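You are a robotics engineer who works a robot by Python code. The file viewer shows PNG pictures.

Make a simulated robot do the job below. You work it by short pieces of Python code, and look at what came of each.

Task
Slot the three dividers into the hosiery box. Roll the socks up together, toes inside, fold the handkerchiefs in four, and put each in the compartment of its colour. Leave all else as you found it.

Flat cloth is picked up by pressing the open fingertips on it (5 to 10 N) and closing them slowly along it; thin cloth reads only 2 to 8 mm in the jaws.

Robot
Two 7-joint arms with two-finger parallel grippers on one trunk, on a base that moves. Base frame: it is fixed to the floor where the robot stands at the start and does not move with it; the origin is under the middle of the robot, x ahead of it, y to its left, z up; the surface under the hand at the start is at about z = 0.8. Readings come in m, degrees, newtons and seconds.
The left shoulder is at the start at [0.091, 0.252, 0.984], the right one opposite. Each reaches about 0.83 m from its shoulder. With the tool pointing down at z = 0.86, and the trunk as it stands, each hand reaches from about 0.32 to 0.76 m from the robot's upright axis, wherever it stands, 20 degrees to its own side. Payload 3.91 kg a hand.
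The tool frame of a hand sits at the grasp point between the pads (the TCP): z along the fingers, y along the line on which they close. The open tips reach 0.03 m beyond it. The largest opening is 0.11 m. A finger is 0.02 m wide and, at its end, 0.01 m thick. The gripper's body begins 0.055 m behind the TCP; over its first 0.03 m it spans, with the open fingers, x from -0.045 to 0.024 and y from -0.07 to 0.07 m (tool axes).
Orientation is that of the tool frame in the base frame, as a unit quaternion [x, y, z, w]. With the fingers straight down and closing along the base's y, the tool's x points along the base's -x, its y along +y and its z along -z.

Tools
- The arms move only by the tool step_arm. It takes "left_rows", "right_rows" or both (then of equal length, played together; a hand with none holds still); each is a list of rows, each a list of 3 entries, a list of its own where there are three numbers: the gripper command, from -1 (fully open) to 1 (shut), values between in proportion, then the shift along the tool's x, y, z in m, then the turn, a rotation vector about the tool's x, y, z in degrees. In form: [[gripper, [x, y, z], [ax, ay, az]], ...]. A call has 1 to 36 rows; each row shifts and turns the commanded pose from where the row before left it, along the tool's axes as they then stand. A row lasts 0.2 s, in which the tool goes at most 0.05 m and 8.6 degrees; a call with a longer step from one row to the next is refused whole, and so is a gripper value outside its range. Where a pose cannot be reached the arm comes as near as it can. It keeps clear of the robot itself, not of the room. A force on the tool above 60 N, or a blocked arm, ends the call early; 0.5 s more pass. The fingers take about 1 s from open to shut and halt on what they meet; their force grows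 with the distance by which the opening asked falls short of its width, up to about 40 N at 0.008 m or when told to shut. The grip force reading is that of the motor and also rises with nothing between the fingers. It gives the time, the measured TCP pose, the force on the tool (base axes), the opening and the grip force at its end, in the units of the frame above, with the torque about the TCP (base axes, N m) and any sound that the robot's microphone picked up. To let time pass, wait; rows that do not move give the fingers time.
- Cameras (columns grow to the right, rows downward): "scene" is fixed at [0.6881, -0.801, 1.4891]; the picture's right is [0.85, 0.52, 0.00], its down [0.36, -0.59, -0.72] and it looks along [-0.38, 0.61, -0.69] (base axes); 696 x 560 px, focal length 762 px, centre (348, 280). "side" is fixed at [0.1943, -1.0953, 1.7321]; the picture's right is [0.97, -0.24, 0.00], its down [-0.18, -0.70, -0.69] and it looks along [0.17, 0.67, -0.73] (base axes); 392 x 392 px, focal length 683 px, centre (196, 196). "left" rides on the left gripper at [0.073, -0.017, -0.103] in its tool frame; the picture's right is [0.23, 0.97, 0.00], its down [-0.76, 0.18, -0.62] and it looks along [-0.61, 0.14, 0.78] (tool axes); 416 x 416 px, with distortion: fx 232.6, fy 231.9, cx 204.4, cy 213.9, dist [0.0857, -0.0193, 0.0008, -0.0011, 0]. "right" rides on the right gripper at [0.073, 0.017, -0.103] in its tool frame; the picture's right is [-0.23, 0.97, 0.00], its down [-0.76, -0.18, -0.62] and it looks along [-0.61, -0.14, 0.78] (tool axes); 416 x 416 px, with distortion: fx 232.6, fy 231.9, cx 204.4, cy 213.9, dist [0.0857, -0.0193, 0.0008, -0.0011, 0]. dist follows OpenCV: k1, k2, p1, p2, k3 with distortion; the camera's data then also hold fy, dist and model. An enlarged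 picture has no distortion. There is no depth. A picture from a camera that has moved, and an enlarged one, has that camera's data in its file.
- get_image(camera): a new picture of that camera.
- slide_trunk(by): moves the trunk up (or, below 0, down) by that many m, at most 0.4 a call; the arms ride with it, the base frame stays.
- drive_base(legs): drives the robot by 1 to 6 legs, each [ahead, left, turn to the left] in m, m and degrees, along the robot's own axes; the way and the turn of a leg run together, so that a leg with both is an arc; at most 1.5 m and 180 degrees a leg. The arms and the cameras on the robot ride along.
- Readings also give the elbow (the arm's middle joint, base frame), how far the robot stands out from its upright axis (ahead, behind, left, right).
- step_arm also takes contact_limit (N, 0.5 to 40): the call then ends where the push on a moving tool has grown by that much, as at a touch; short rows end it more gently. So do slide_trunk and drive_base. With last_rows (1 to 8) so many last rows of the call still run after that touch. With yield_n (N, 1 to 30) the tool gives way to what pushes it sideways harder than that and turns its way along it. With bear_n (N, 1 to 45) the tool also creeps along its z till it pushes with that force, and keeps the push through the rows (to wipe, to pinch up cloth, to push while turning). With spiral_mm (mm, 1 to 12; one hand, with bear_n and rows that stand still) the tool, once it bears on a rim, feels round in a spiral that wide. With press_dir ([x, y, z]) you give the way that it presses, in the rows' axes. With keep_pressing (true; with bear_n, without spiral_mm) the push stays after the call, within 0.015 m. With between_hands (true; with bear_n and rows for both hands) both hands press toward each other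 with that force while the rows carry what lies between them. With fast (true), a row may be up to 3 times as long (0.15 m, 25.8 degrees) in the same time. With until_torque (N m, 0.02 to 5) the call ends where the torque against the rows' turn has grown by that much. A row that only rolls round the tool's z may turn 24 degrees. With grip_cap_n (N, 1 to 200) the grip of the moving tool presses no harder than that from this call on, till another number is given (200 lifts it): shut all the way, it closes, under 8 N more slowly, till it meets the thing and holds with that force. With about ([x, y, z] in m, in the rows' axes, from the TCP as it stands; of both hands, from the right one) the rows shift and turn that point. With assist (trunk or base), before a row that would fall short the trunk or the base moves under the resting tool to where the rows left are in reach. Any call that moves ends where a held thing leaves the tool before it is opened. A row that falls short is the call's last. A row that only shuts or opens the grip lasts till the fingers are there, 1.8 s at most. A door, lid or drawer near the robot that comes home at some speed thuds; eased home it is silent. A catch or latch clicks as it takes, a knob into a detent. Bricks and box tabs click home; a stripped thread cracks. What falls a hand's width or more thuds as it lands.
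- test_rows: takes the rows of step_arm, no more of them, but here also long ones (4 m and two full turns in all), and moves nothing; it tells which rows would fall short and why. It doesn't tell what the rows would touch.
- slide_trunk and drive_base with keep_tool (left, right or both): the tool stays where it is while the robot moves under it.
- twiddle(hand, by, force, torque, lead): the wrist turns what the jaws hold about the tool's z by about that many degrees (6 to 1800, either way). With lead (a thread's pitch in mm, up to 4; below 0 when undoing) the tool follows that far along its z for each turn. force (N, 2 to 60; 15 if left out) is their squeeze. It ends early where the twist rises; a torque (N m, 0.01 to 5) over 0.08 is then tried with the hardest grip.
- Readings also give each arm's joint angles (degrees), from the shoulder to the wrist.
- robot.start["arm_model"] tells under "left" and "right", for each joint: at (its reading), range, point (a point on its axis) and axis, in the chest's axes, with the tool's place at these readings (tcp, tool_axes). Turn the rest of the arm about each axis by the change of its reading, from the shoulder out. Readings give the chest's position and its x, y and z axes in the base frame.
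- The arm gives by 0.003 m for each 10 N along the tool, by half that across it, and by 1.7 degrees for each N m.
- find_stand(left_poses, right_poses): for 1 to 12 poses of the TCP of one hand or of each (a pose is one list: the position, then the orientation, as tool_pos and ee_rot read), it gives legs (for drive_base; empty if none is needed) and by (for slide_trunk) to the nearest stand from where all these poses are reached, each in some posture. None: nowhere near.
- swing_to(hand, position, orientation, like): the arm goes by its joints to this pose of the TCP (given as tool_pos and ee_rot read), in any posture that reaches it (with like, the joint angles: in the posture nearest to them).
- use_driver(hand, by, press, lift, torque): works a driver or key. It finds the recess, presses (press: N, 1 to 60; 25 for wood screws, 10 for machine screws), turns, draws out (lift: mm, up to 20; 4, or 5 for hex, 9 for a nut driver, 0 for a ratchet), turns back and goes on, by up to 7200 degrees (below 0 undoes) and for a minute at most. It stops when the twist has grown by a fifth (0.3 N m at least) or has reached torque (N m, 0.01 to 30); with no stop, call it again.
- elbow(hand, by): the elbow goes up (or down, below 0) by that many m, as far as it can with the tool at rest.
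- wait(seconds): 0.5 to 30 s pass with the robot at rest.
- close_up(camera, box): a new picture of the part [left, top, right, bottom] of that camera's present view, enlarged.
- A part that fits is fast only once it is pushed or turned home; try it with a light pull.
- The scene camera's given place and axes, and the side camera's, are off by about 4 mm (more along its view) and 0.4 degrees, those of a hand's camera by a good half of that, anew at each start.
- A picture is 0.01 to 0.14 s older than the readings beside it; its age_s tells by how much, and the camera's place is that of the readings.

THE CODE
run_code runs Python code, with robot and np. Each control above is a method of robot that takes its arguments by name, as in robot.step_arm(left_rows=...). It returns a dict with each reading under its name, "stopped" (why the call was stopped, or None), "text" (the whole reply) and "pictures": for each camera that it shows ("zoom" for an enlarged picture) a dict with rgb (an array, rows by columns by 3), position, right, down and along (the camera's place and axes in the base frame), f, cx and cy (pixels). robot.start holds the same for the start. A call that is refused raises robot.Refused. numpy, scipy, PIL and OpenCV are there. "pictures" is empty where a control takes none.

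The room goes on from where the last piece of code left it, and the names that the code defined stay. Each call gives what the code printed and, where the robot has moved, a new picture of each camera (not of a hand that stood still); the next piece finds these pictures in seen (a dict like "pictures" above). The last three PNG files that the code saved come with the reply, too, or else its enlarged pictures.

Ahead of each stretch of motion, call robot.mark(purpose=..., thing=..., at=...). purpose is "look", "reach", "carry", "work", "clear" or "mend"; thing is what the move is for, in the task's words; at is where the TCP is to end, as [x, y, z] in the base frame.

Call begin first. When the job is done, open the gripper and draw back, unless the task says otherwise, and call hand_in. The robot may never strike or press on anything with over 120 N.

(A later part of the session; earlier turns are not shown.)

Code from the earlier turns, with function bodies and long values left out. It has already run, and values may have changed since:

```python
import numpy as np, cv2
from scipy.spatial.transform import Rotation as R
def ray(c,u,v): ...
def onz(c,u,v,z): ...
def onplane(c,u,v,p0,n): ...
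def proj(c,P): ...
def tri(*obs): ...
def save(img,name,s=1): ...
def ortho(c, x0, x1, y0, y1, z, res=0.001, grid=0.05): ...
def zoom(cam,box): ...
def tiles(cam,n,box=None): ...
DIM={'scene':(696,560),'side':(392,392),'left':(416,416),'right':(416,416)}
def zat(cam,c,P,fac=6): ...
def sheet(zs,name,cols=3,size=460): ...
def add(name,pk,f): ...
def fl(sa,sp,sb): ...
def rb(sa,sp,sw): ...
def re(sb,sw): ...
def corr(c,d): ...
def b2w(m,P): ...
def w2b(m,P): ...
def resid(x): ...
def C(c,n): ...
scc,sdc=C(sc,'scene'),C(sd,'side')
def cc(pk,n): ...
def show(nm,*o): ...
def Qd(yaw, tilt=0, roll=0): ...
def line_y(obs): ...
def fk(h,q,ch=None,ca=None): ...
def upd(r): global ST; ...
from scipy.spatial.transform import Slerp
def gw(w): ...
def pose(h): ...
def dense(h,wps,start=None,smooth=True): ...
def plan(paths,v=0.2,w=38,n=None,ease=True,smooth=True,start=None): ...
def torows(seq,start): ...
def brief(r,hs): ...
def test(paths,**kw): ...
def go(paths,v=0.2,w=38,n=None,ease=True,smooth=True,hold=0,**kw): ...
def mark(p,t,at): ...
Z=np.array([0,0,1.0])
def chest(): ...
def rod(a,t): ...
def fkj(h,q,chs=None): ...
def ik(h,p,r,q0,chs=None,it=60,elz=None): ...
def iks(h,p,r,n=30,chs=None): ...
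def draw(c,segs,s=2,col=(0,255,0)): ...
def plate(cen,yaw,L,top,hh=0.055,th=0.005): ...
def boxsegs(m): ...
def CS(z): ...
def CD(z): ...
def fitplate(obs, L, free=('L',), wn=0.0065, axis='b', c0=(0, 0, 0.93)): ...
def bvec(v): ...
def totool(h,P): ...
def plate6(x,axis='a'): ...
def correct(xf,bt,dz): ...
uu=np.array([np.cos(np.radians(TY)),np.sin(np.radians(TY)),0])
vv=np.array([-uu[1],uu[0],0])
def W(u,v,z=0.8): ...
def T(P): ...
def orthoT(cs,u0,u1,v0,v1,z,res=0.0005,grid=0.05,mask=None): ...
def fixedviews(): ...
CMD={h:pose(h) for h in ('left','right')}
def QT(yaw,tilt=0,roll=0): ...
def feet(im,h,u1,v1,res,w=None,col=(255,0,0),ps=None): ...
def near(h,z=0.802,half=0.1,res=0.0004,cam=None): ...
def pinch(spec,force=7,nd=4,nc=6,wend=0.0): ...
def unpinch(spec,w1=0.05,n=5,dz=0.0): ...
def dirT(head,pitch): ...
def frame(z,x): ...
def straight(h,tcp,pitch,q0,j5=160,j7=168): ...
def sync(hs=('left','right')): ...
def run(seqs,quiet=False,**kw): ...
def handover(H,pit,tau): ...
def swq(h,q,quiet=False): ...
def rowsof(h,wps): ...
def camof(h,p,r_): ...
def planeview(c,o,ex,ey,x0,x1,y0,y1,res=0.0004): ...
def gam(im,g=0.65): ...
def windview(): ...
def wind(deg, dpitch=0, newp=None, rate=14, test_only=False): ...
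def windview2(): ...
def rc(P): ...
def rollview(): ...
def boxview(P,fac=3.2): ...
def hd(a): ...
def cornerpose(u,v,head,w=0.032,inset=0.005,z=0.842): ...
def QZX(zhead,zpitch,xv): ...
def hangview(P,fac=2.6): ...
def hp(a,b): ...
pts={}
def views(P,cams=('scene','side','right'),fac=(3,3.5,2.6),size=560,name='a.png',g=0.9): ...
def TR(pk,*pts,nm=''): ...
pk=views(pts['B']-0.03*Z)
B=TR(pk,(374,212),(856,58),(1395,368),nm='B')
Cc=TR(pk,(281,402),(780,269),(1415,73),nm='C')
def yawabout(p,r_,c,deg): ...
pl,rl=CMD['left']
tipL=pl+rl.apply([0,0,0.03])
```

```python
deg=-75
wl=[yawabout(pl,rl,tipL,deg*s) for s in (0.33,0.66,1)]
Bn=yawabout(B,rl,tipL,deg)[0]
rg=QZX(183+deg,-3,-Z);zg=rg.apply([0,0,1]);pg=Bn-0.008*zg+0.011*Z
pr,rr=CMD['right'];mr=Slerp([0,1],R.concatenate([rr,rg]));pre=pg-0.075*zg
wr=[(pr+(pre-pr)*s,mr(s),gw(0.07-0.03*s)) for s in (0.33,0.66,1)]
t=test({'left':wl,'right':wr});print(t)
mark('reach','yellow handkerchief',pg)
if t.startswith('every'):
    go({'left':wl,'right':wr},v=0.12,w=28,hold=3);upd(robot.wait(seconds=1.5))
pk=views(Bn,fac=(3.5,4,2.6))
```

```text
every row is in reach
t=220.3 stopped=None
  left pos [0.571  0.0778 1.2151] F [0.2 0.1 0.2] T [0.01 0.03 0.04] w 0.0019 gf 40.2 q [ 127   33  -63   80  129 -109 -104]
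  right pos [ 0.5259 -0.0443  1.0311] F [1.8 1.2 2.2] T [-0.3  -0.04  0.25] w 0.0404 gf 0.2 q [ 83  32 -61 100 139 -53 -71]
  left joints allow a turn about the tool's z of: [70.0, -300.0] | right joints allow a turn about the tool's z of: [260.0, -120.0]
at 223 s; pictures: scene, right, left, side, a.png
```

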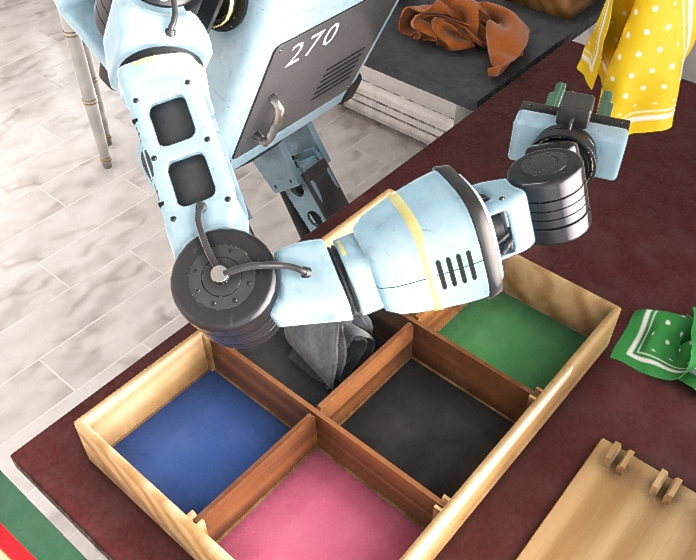

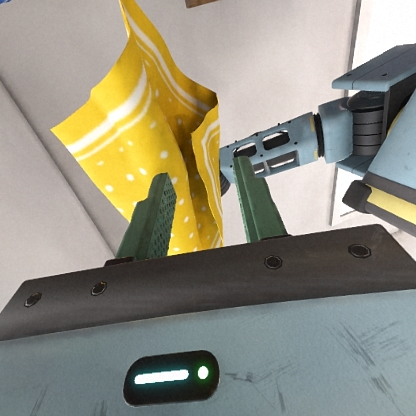

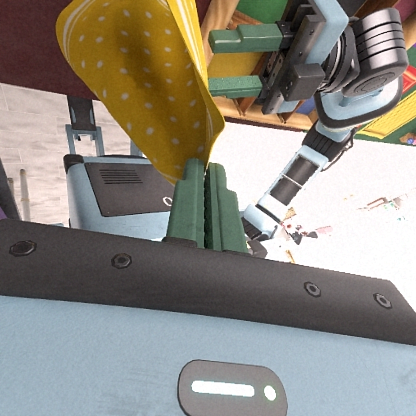

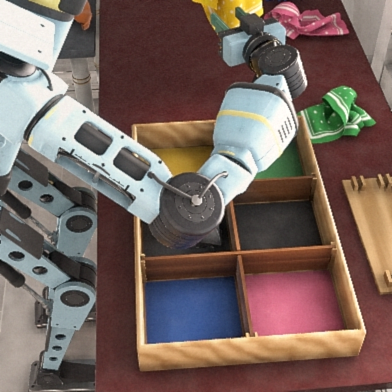

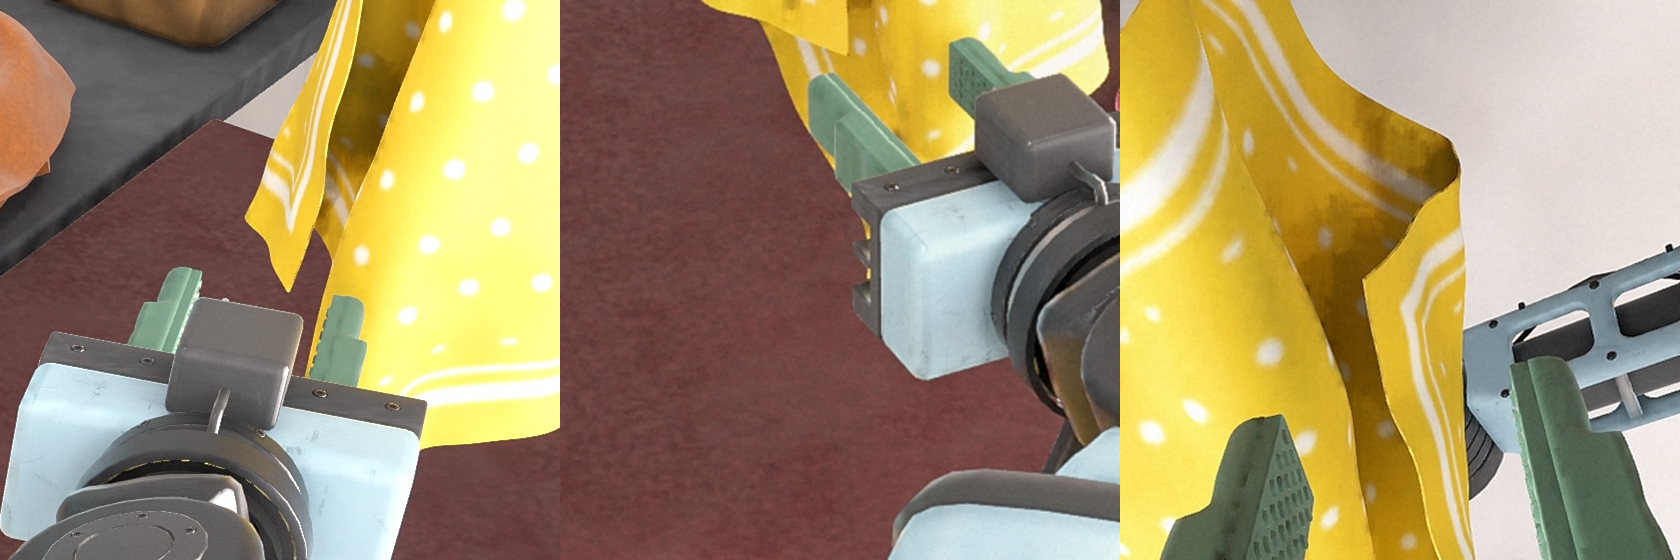

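```python
B=TR(pk,(290,293),(848,55),(1364,280),nm='B');Bi=TR(pk,(292,231),(1402,302),nm='Bin')
print(totool('right',B),totool('right',Bi))
pr,rr=pose('right')
for uv in [(1330,350),(1355,440),(1280,240)]:
    print([np.round(totool('right',onplane(*pk(*uv),pr+rr.apply([0,0,d]),rr.apply([0,0,1]))),3) for d in (0.06,0.08,0.1)])
for uv in [(352,215),(322,300)]:
    print('scene sil',[np.round(totool('right',onplane(*pk(*uv),pr+rr.apply([0,0,d]),rr.apply([0,0,1]))),3) for d in (0.06,0.08,0.1)])
```

```text
B [0.5069 0.1128 1.014 ] [0.001, 0.0023, 0.0028]
Bin [0.498  0.1266 1.0268] [0.0014, 0.0014]
[ 0.0131 -0.0051  0.0811] [-0.0005 -0.0008  0.0963]
[array([ 0.007, -0.016,  0.06 ]), array([-0.002, -0.02 ,  0.08 ]), array([-0.01 , -0.024,  0.1  ])]
[array([-0.016, -0.016,  0.06 ]), array([-0.026, -0.021,  0.08 ]), array([-0.037, -0.025,  0.1  ])]
[array([ 0.03 , -0.019,  0.06 ]), array([ 0.025, -0.023,  0.08 ]), array([ 0.02 , -0.028,  0.1  ])]
scene sil [array([-0.027, -0.018,  0.06 ]), array([-0.018, -0.018,  0.08 ]), array([-0.009, -0.017,  0.1  ])]
scene sil [array([ 0.004, -0.016,  0.06 ]), array([ 0.014, -0.015,  0.08 ]), array([ 0.023, -0.015,  0.1  ])]
at 223 s; pictures: none, as the robot has not moved
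```

```python
pr,rr=CMD['right']
pg=pr+rr.apply([0.003,0.0035,0.074])
go({'right':[(pr+rr.apply([0.003,0.0035,0.035]),None,gw(0.025)),(pg,)]},v=0.07,hold=2)
pk=views(B,cams=('scene','side','right'),fac=(5,6,3))
```

```text
t=224.6 stopped=None
  right pos [0.5108 0.0278 1.0241] F [1.8 1.  2.4] T [-0.32 -0.03  0.26] w 0.0253 gf 0.1 q [ 84  24 -66 101 133 -44 -68]
  right joints allow a turn about the tool's z of: [260.0, -120.0]
at 225 s; pictures: scene, right, side, a.png
```

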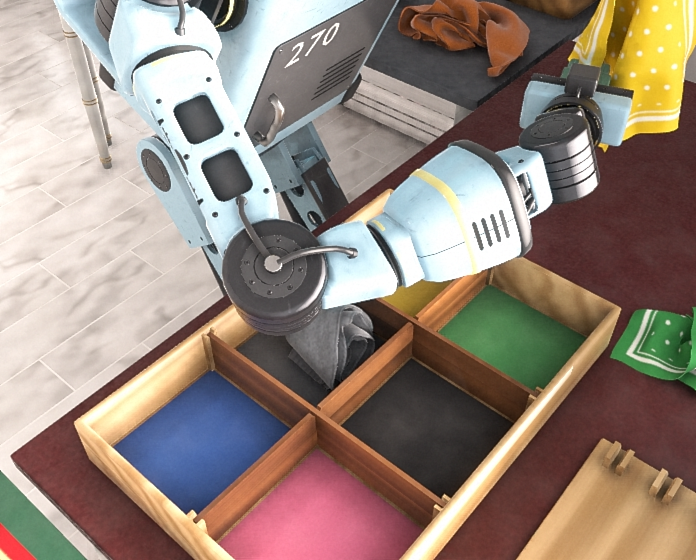

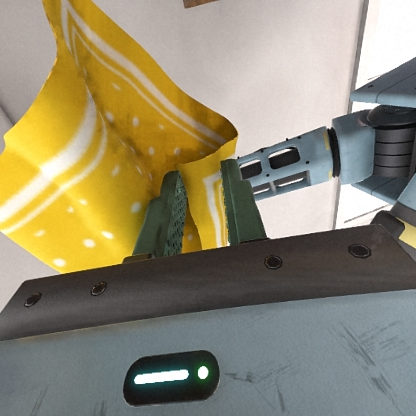

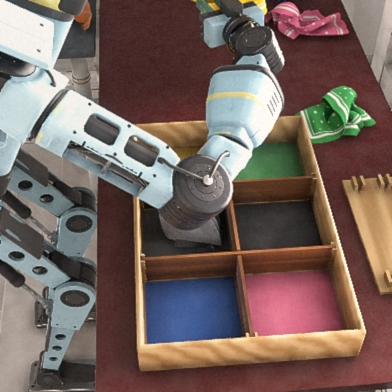

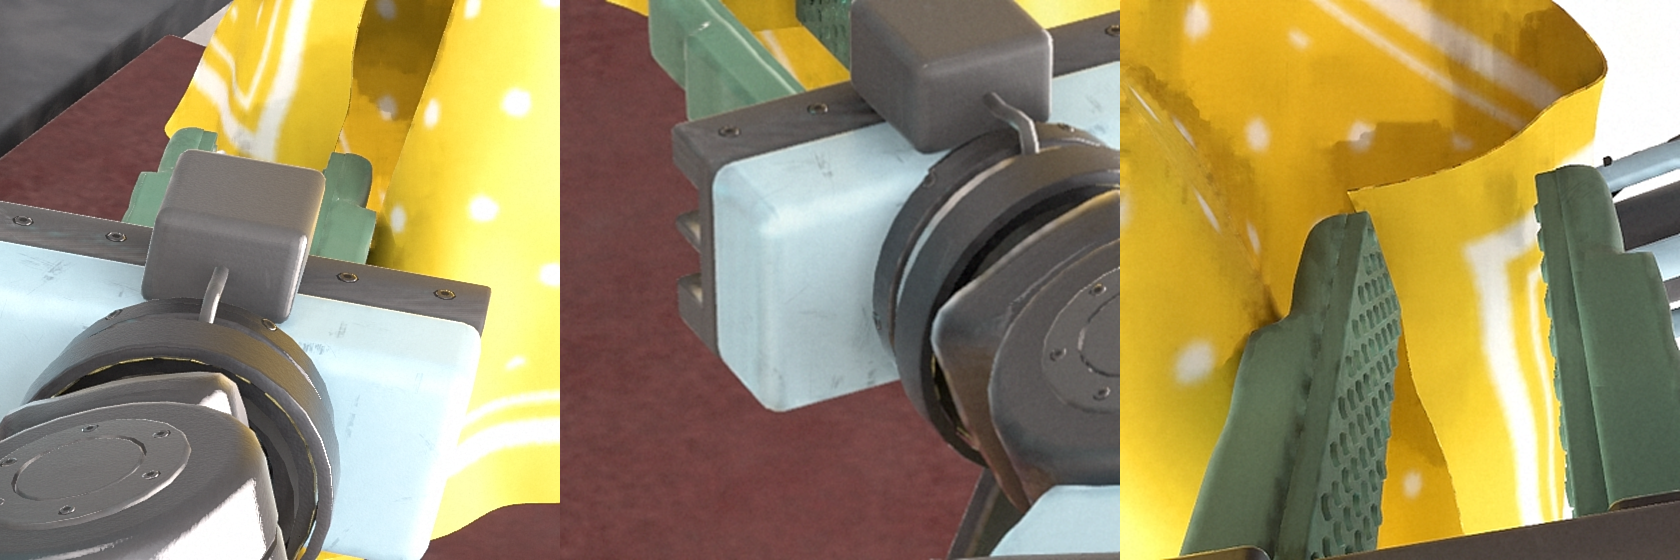

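```python
pk=views(pose('right')[0]+pose('right')[1].apply([0,0,0.02]),cams=('left','right','scene'),fac=(3,4,6))
```

```text
at 225 s; pictures: a.png
```

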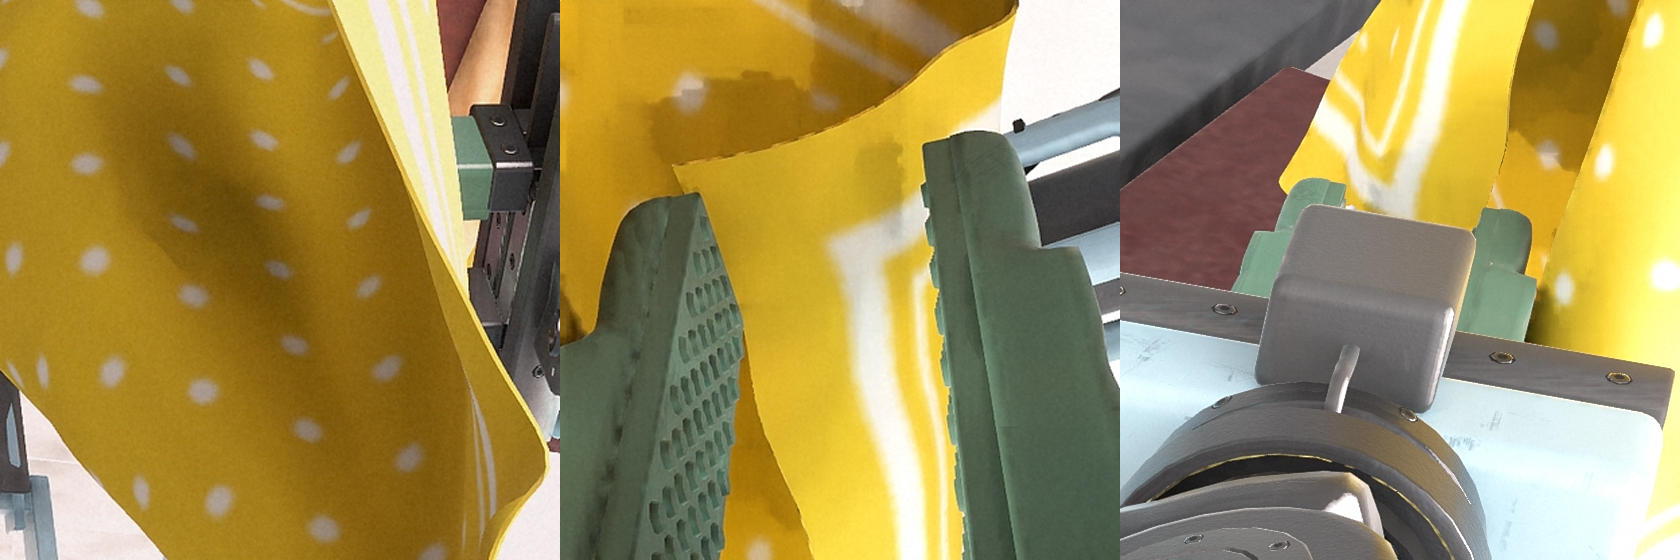

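```python
pr,rr=CMD['right']
mark('mend','yellow handkerchief',pr)
go({'right':[(pr+rr.apply([0.002,-0.004,-0.027]),None,gw(0.032))]},v=0.06,hold=4)
pk=views(pose('right')[0]+pose('right')[1].apply([0,0,0.035]),cams=('side','right','scene'),fac=(6,3.5,6))
```

```text
t=226.9 stopped=None
  right pos [0.5193 0.0022 1.0239] F [1.7 1.1 2.3] T [-0.31 -0.03  0.24] w 0.0324 gf 0.0 q [ 83  26 -63 100 135 -48 -69]
  right joints allow a turn about the tool's z of: [260.0, -120.0]
at 227 s; pictures: scene, right, side, a.png
```

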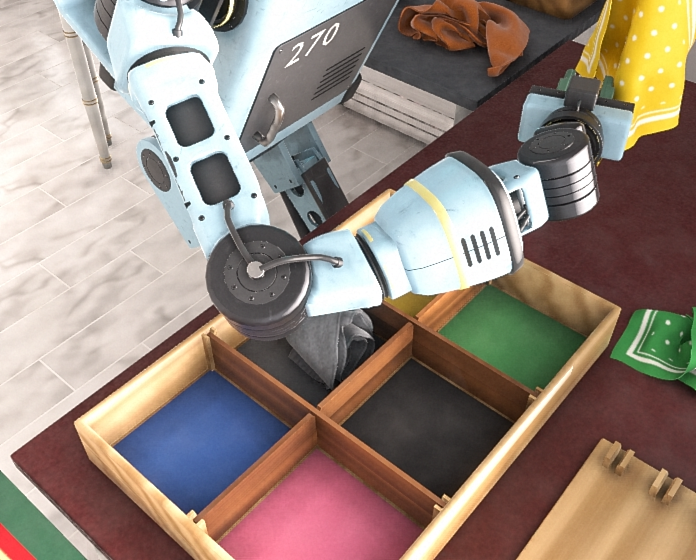

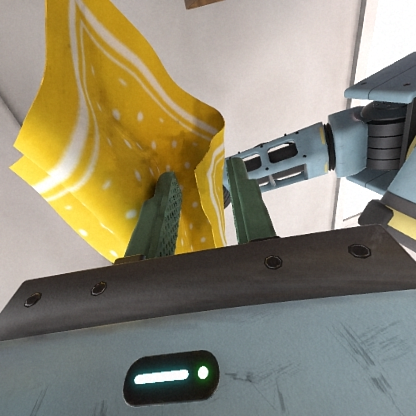

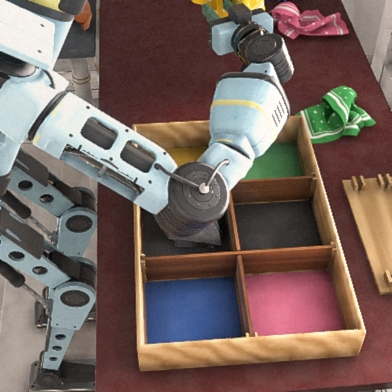

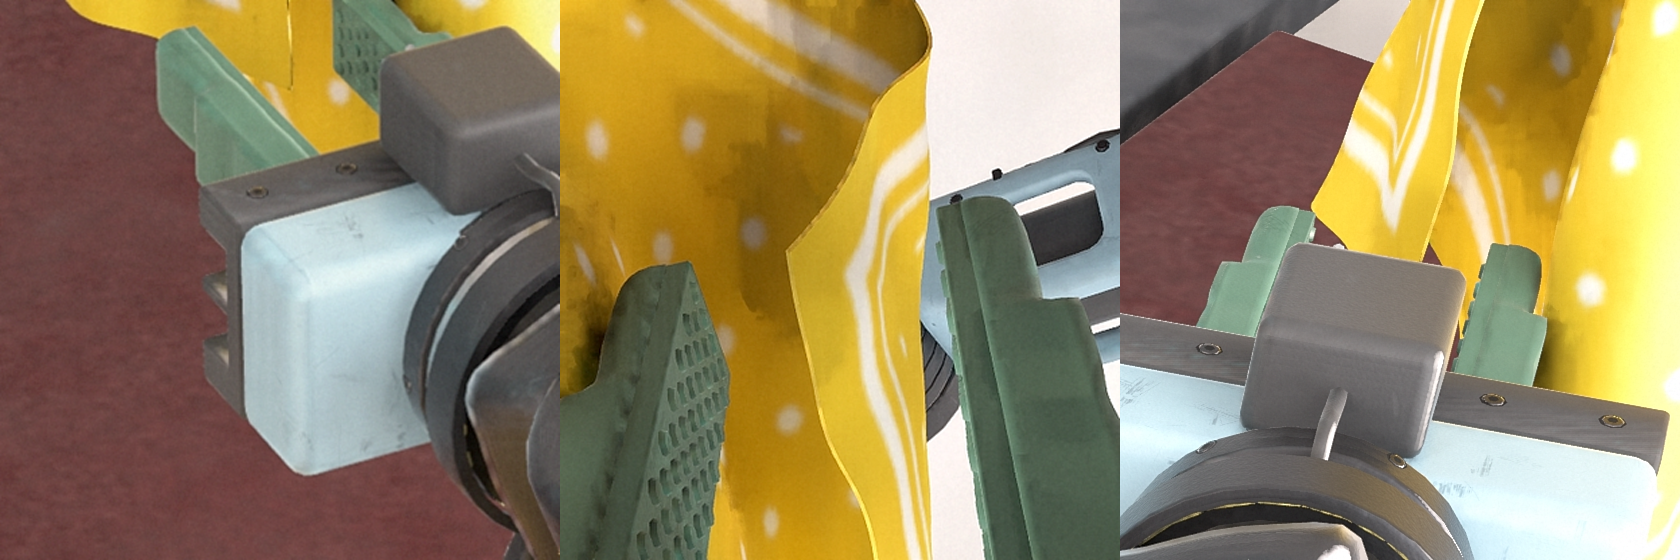

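```python
B=TR(pk,(291,88),(786,252),nm='B');b=totool('right',B);print(b)
pr,rr=CMD['right']
mark('reach','yellow handkerchief',pr+rr.apply([0,0,0.028]))
go({'right':[(pr+rr.apply([0.0,0.002,0.028]),None,gw(0.028))]},v=0.06,hold=2)
pk=views(pose('right')[0]+pose('right')[1].apply([0,0,0.02]),cams=('side','right','scene'),fac=(6,3.5,6))
```

```text
B [0.5064 0.1099 1.0149] [0.0015, 0.0015]
[ 0.0074 -0.0028  0.0311]
t=228.7 stopped=None
  right pos [0.5129 0.0297 1.0225] F [1.7 1.1 2.3] T [-0.3  -0.03  0.24] w 0.0294 gf 0.0 q [ 84  24 -66 100 133 -44 -68]
  right joints allow a turn about the tool's z of: [260.0, -120.0]
at 229 s; pictures: scene, right, side, a.png
```

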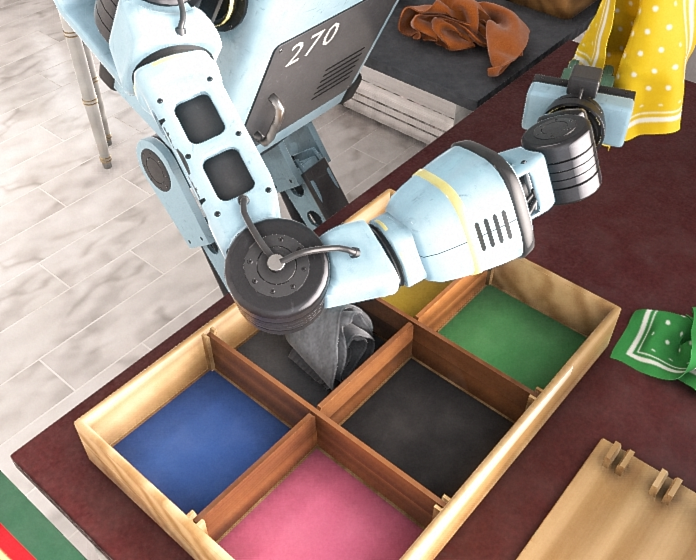

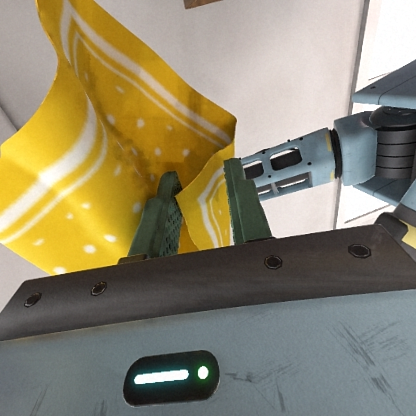

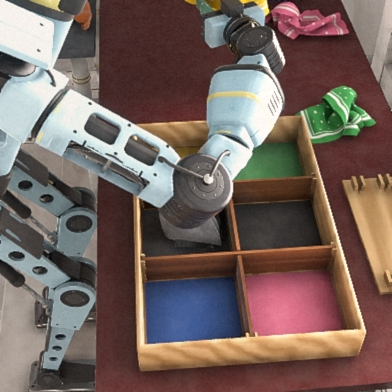

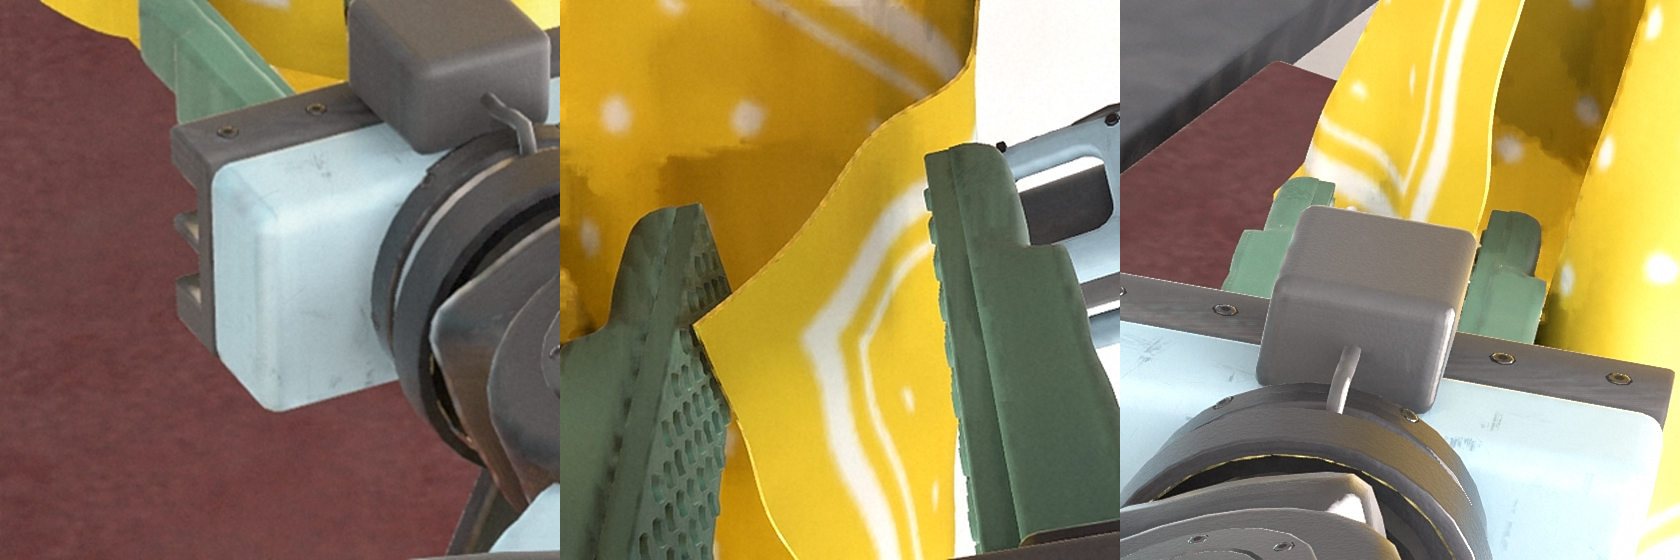

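```python
pr,rr=CMD['right']
run({'right':[(pr,rr,gw(0.015)),(pr,rr,1.0),(pr,rr,1.0)]})
pk=views(pose('right')[0]+pose('right')[1].apply([0,0,0.02]),cams=('right','scene'),fac=(3.5,5))
def tip(h): p,r_=pose(h);return p+r_.apply([0,0,0.03])
print(np.linalg.norm(tip('left')-tip('right')),T(tip('left')),T(tip('right')))
```

```text
t=230.0 stopped=None
  right pos [0.5129 0.0295 1.0226] F [1.8 1.  2.3] T [-0.32 -0.04  0.25] w 0.0016 gf 40.0 q [ 84  24 -66 100 133 -44 -68]
  right joints allow a turn about the tool's z of: [260.0, -120.0]
0.17711239596492254 [0.5431 0.1483 1.1906] [0.4936 0.1344 1.0211]
at 230 s; pictures: scene, right, side, a.png
```

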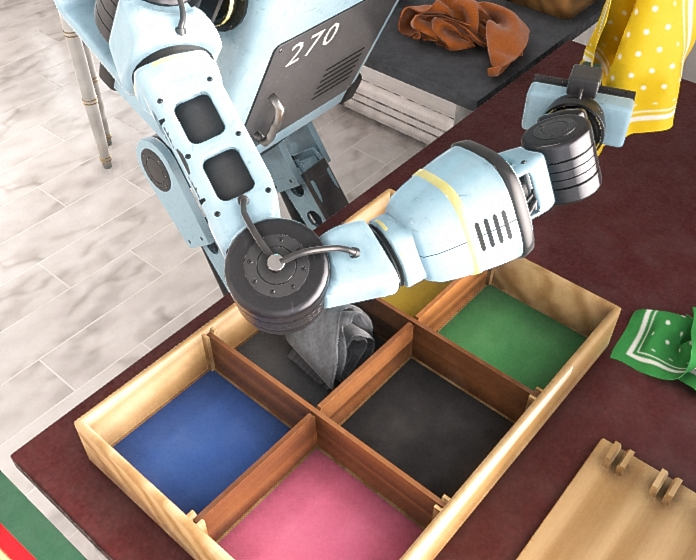

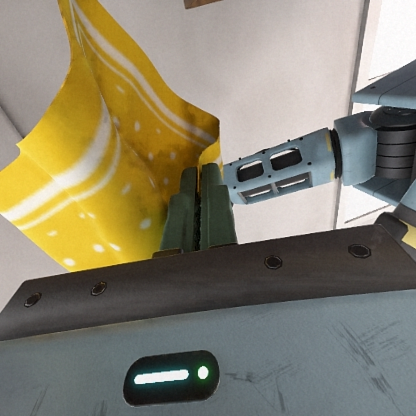

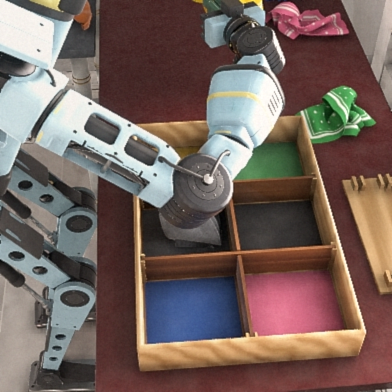

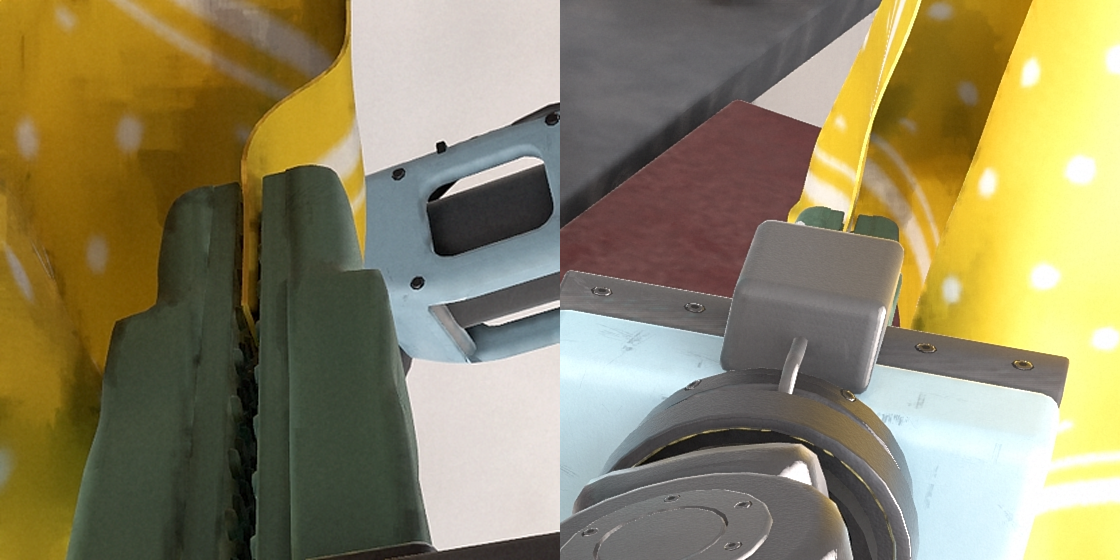

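```python
def QH(h,inward,fwd,yaw=0):
    s=1 if h=='left' else -1;a=np.radians(inward)
    r0=frame(-np.cos(a)*Z-s*np.sin(a)*vv,s*vv)
    return R.from_euler('z',yaw,degrees=True)*R.from_rotvec(-vv*np.radians(fwd))*r0
def ctip(h): p,r_=CMD[h];return p+r_.apply([0,0,0.03])
def tp(t,r_,g=None): return (np.array(t)-r_.apply([0,0,0.03]),r_,g)
def spreadpath(tL,rL,tR,rR,n=4,lift=0.0):
    a0,b0=ctip('left'),ctip('right');m0=(a0+b0)/2;m1=(tL+tR)/2;d0=a0-b0;d1=tL-tR
    l0,l1=np.linalg.norm(d0),np.linalg.norm(d1);ax=np.cross(d0,d1)/l0/l1;an=np.arctan2(np.linalg.norm(ax),d0@d1/l0/l1);ax=ax/max(np.linalg.norm(ax),1e-9)
    sl=Slerp([0,1],R.concatenate([CMD['left'][1],rL]));sr=Slerp([0,1],R.concatenate([CMD['right'][1],rR]))
    P={'left':[],'right':[]}
    for s in np.linspace(0,1,n+1)[1:]:
        d=R.from_rotvec(ax*an*s).apply(d0/l0)*(l0+(l1-l0)*s*s-0.012*np.sin(np.pi*s));m=m0+(m1-m0)*s+lift*np.sin(np.pi*s)*Z
        P['left'].append(tp(m+d/2,sl(s)));P['right'].append(tp(m-d/2,sr(s)))
    return P
print(T(QH('left',30,15).apply([0,0,1])))
paths=spreadpath(W(0.49,0.275,1.06),QH('left',30,15),W(0.49,0.09,1.06),QH('right',10,15))
t=test(paths);print(t)
mark('work','yellow handkerchief',paths['right'][-1][0])
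if t.startswith('every'): go(paths,v=0.12,w=30,hold=3)
pk=views(W(0.49,0.18,0.95),cams=('scene','left','right'),fac=(2.2,1.05,1.05))
```

```text
[ 0.2241 -0.5    -0.8365]
every row is in reach
t=234.3 stopped=None
  left pos [0.5205 0.2141 1.0853] F [0.5 0.1 0.3] T [ 0.01  0.06 -0.06] w 0.0019 gf 39.9 q [116  79 -67 128 112 -75 -43]
  right pos [0.4888 0.0114 1.0898] F [ 0.5  0.6 -0.3] T [-0.08  0.1   0.  ] w 0.0016 gf 40.1 q [149   9 -97 108 104 -71   7]
  left joints allow a turn about the tool's z of: [130.0, -210.0] | right joints allow a turn about the tool's z of: [150.0, -180.0]
at 235 s; pictures: scene, right, left, side, a.png
```

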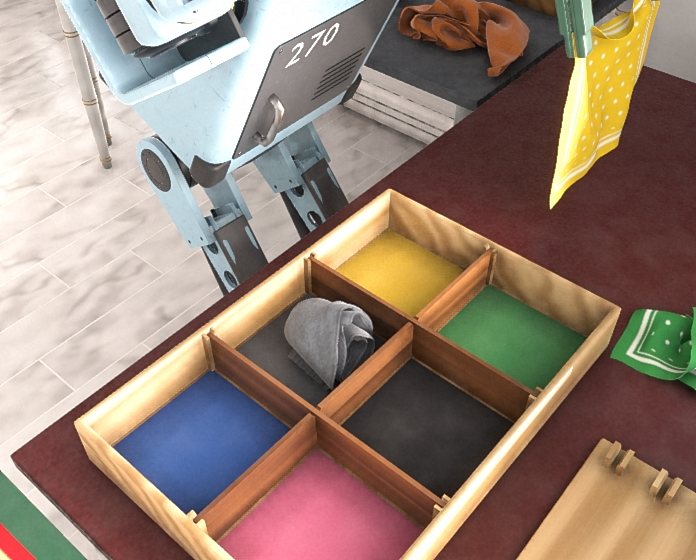

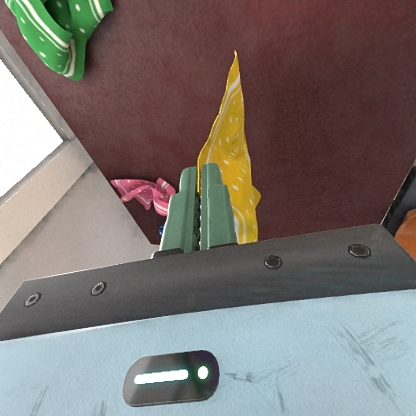

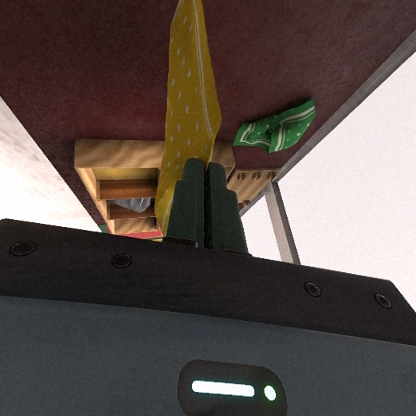

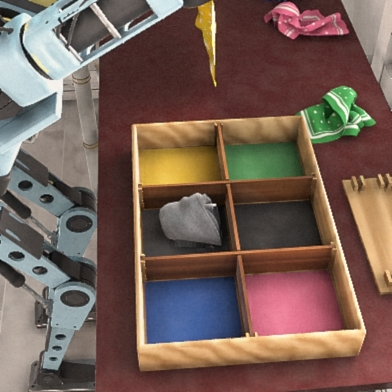

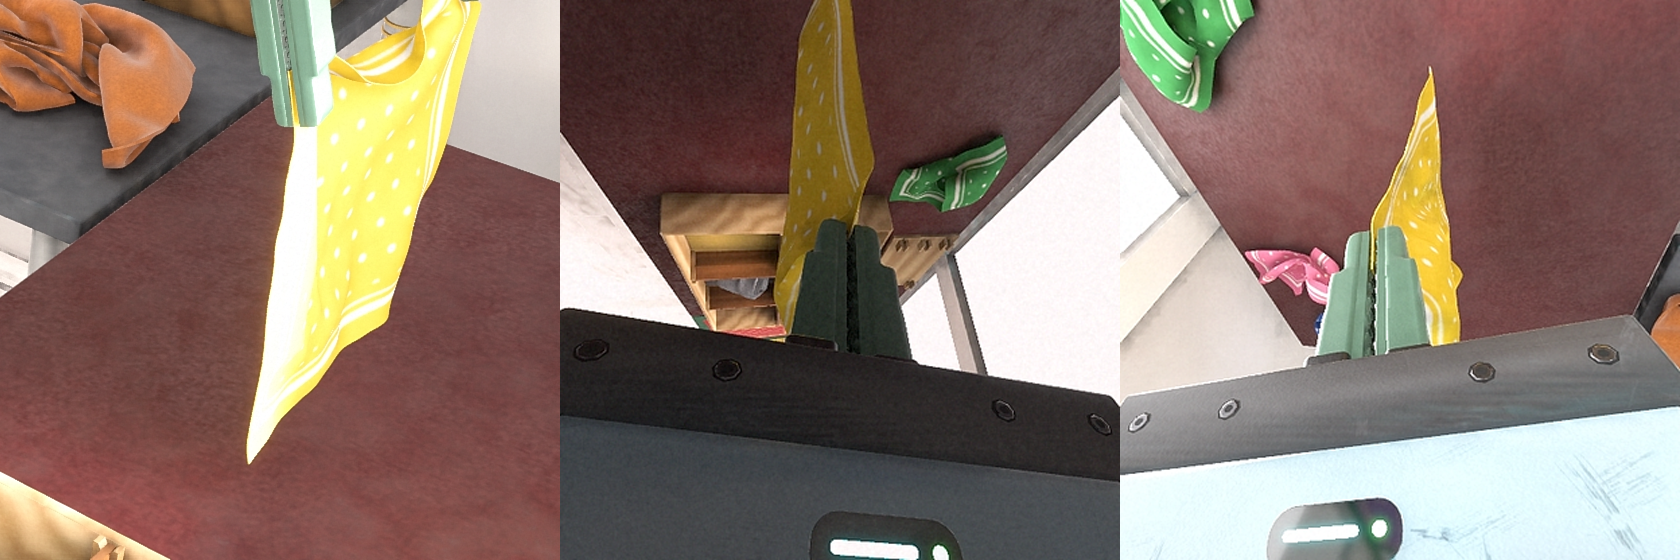

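```python
Cr=TR(pk,(248,464),(1430,66),nm='right bottom');Cl=TR(pk,(388,322),(1462,280),nm='left bottom')
print(np.linalg.norm(Cr-Cl),T(tip('left')),T(tip('right')))
z=CS(zoom('scene',[520,0,696,220]))
save(planeview(z,W(0.49,0.18,0.95),-vv,Z,-0.17,0.17,-0.15,0.17,0.0004),'a.png')
```

```text
right bottom [0.5009 0.0909 0.8363] [0.0048, 0.0048]
left bottom [0.4825 0.3776 0.7926] [0.013, 0.013]
0.2905803258132278 [0.4891 0.2745 1.0602] [0.4894 0.0895 1.0613]
at 236 s; pictures: a.png
```

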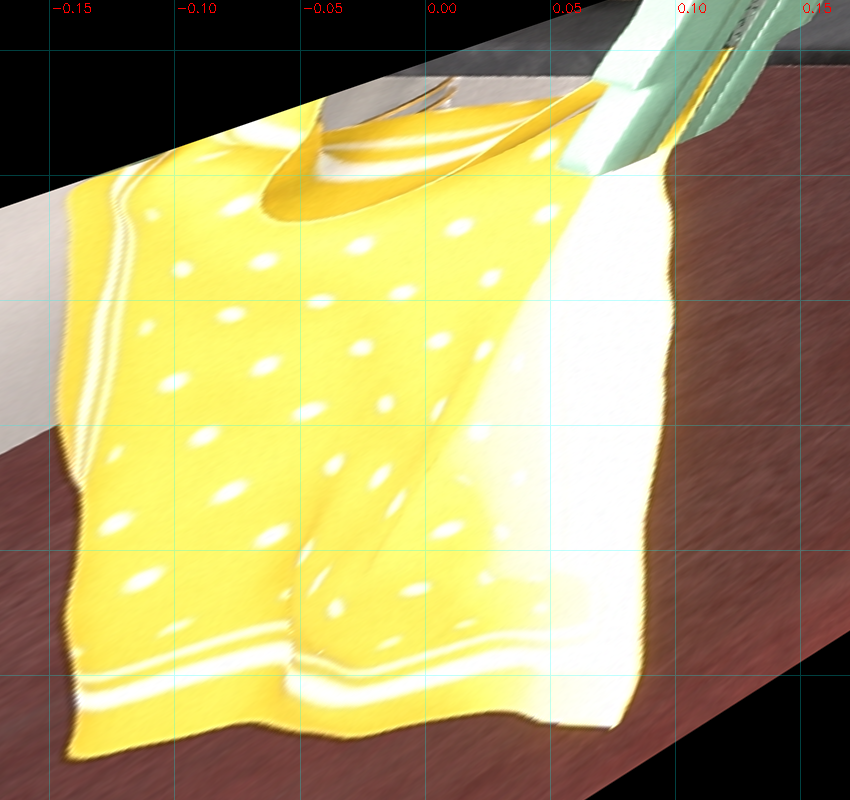

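```python
def both(u,z,vc,d,inL,inR,fwd,duL=0,dzL=0):
    return tp(W(u+duL,vc+d/2,z+dzL),QH('left',inL,fwd)),tp(W(u,vc-d/2,z),QH('right',inR,fwd))
def zipb(L): return {'left':[a for a,b in L],'right':[b for a,b in L]}
VC=0.185;DD=0.195
paths=zipb([both(0.47,1.045,VC,DD,30,10,15),both(0.49,1.005,VC,DD,30,10,12),both(0.54,0.95,VC,DD,28,10,10),both(0.60,0.895,VC,DD,25,10,10),both(0.655,0.868,VC,DD,25,10,10)])
fin=zipb([both(0.6,0.905,VC,DD,25,10,25),both(0.47,0.83,VC,DD,22,10,38)])
t=test({h:paths[h]+fin[h] for h in paths});print(t)
mark('work','yellow handkerchief',paths['right'][-1][0])
if t.startswith('every'): go(paths,v=0.11,hold=2)
def topview(u0,u1,v0,v1,z=0.801,res=0.0005,cams=('scene','side'),name='a.png'):
    P=W((u0+u1)/2,(v0+v1)/2,z);ims=[]
    for cam in cams:
        base={'scene':scc,'side':sdc}.get(cam) or camof(cam,*pose(cam));cc_=dict(base);cc_.pop('dist',None)
        uv=proj(cc_,[W(a,b,z) for a in (u0,u1) for b in (v0,v1)]);Wd,Hd=DIM[cam]
        bx=[max(0,uv[:,0].min()),max(0,uv[:,1].min()),min(Wd,uv[:,0].max()),min(Hd,uv[:,1].max())]
        if cam in('left','right'): bx[3]=min(bx[3],280)
        zz={'scene':CS,'side':CD}.get(cam,lambda x:x)(zoom(cam,bx))
        im=orthoT([zz],u0,u1,v0,v1,z,res)
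        ims.append(im)
    save(np.hstack(ims),name);return ims
topview(0.38,0.72,0.02,0.36);topview(0.38,0.72,0.02,0.36,cams=('left','right'),name='b.png')
```

```text
every row is in reach
t=239.5 stopped=None
  left pos [0.6857 0.1942 0.8946] F [0.4 0.  0.2] T [ 0.01  0.03 -0.04] w 0.0019 gf 39.8 q [101  55 -80  90  98 -65 -62]
  right pos [ 0.6545 -0.0162  0.8983] F [0.5 0.5 0.3] T [-0.07  0.08  0.02] w 0.0016 gf 39.6 q [ 123    2 -110   72   96  -60  -21]
  left joints allow a turn about the tool's z of: [110.0, -230.0] | right joints allow a turn about the tool's z of: [200.0, -150.0]
at 240 s; pictures: scene, right, left, side, a.png, b.png
```

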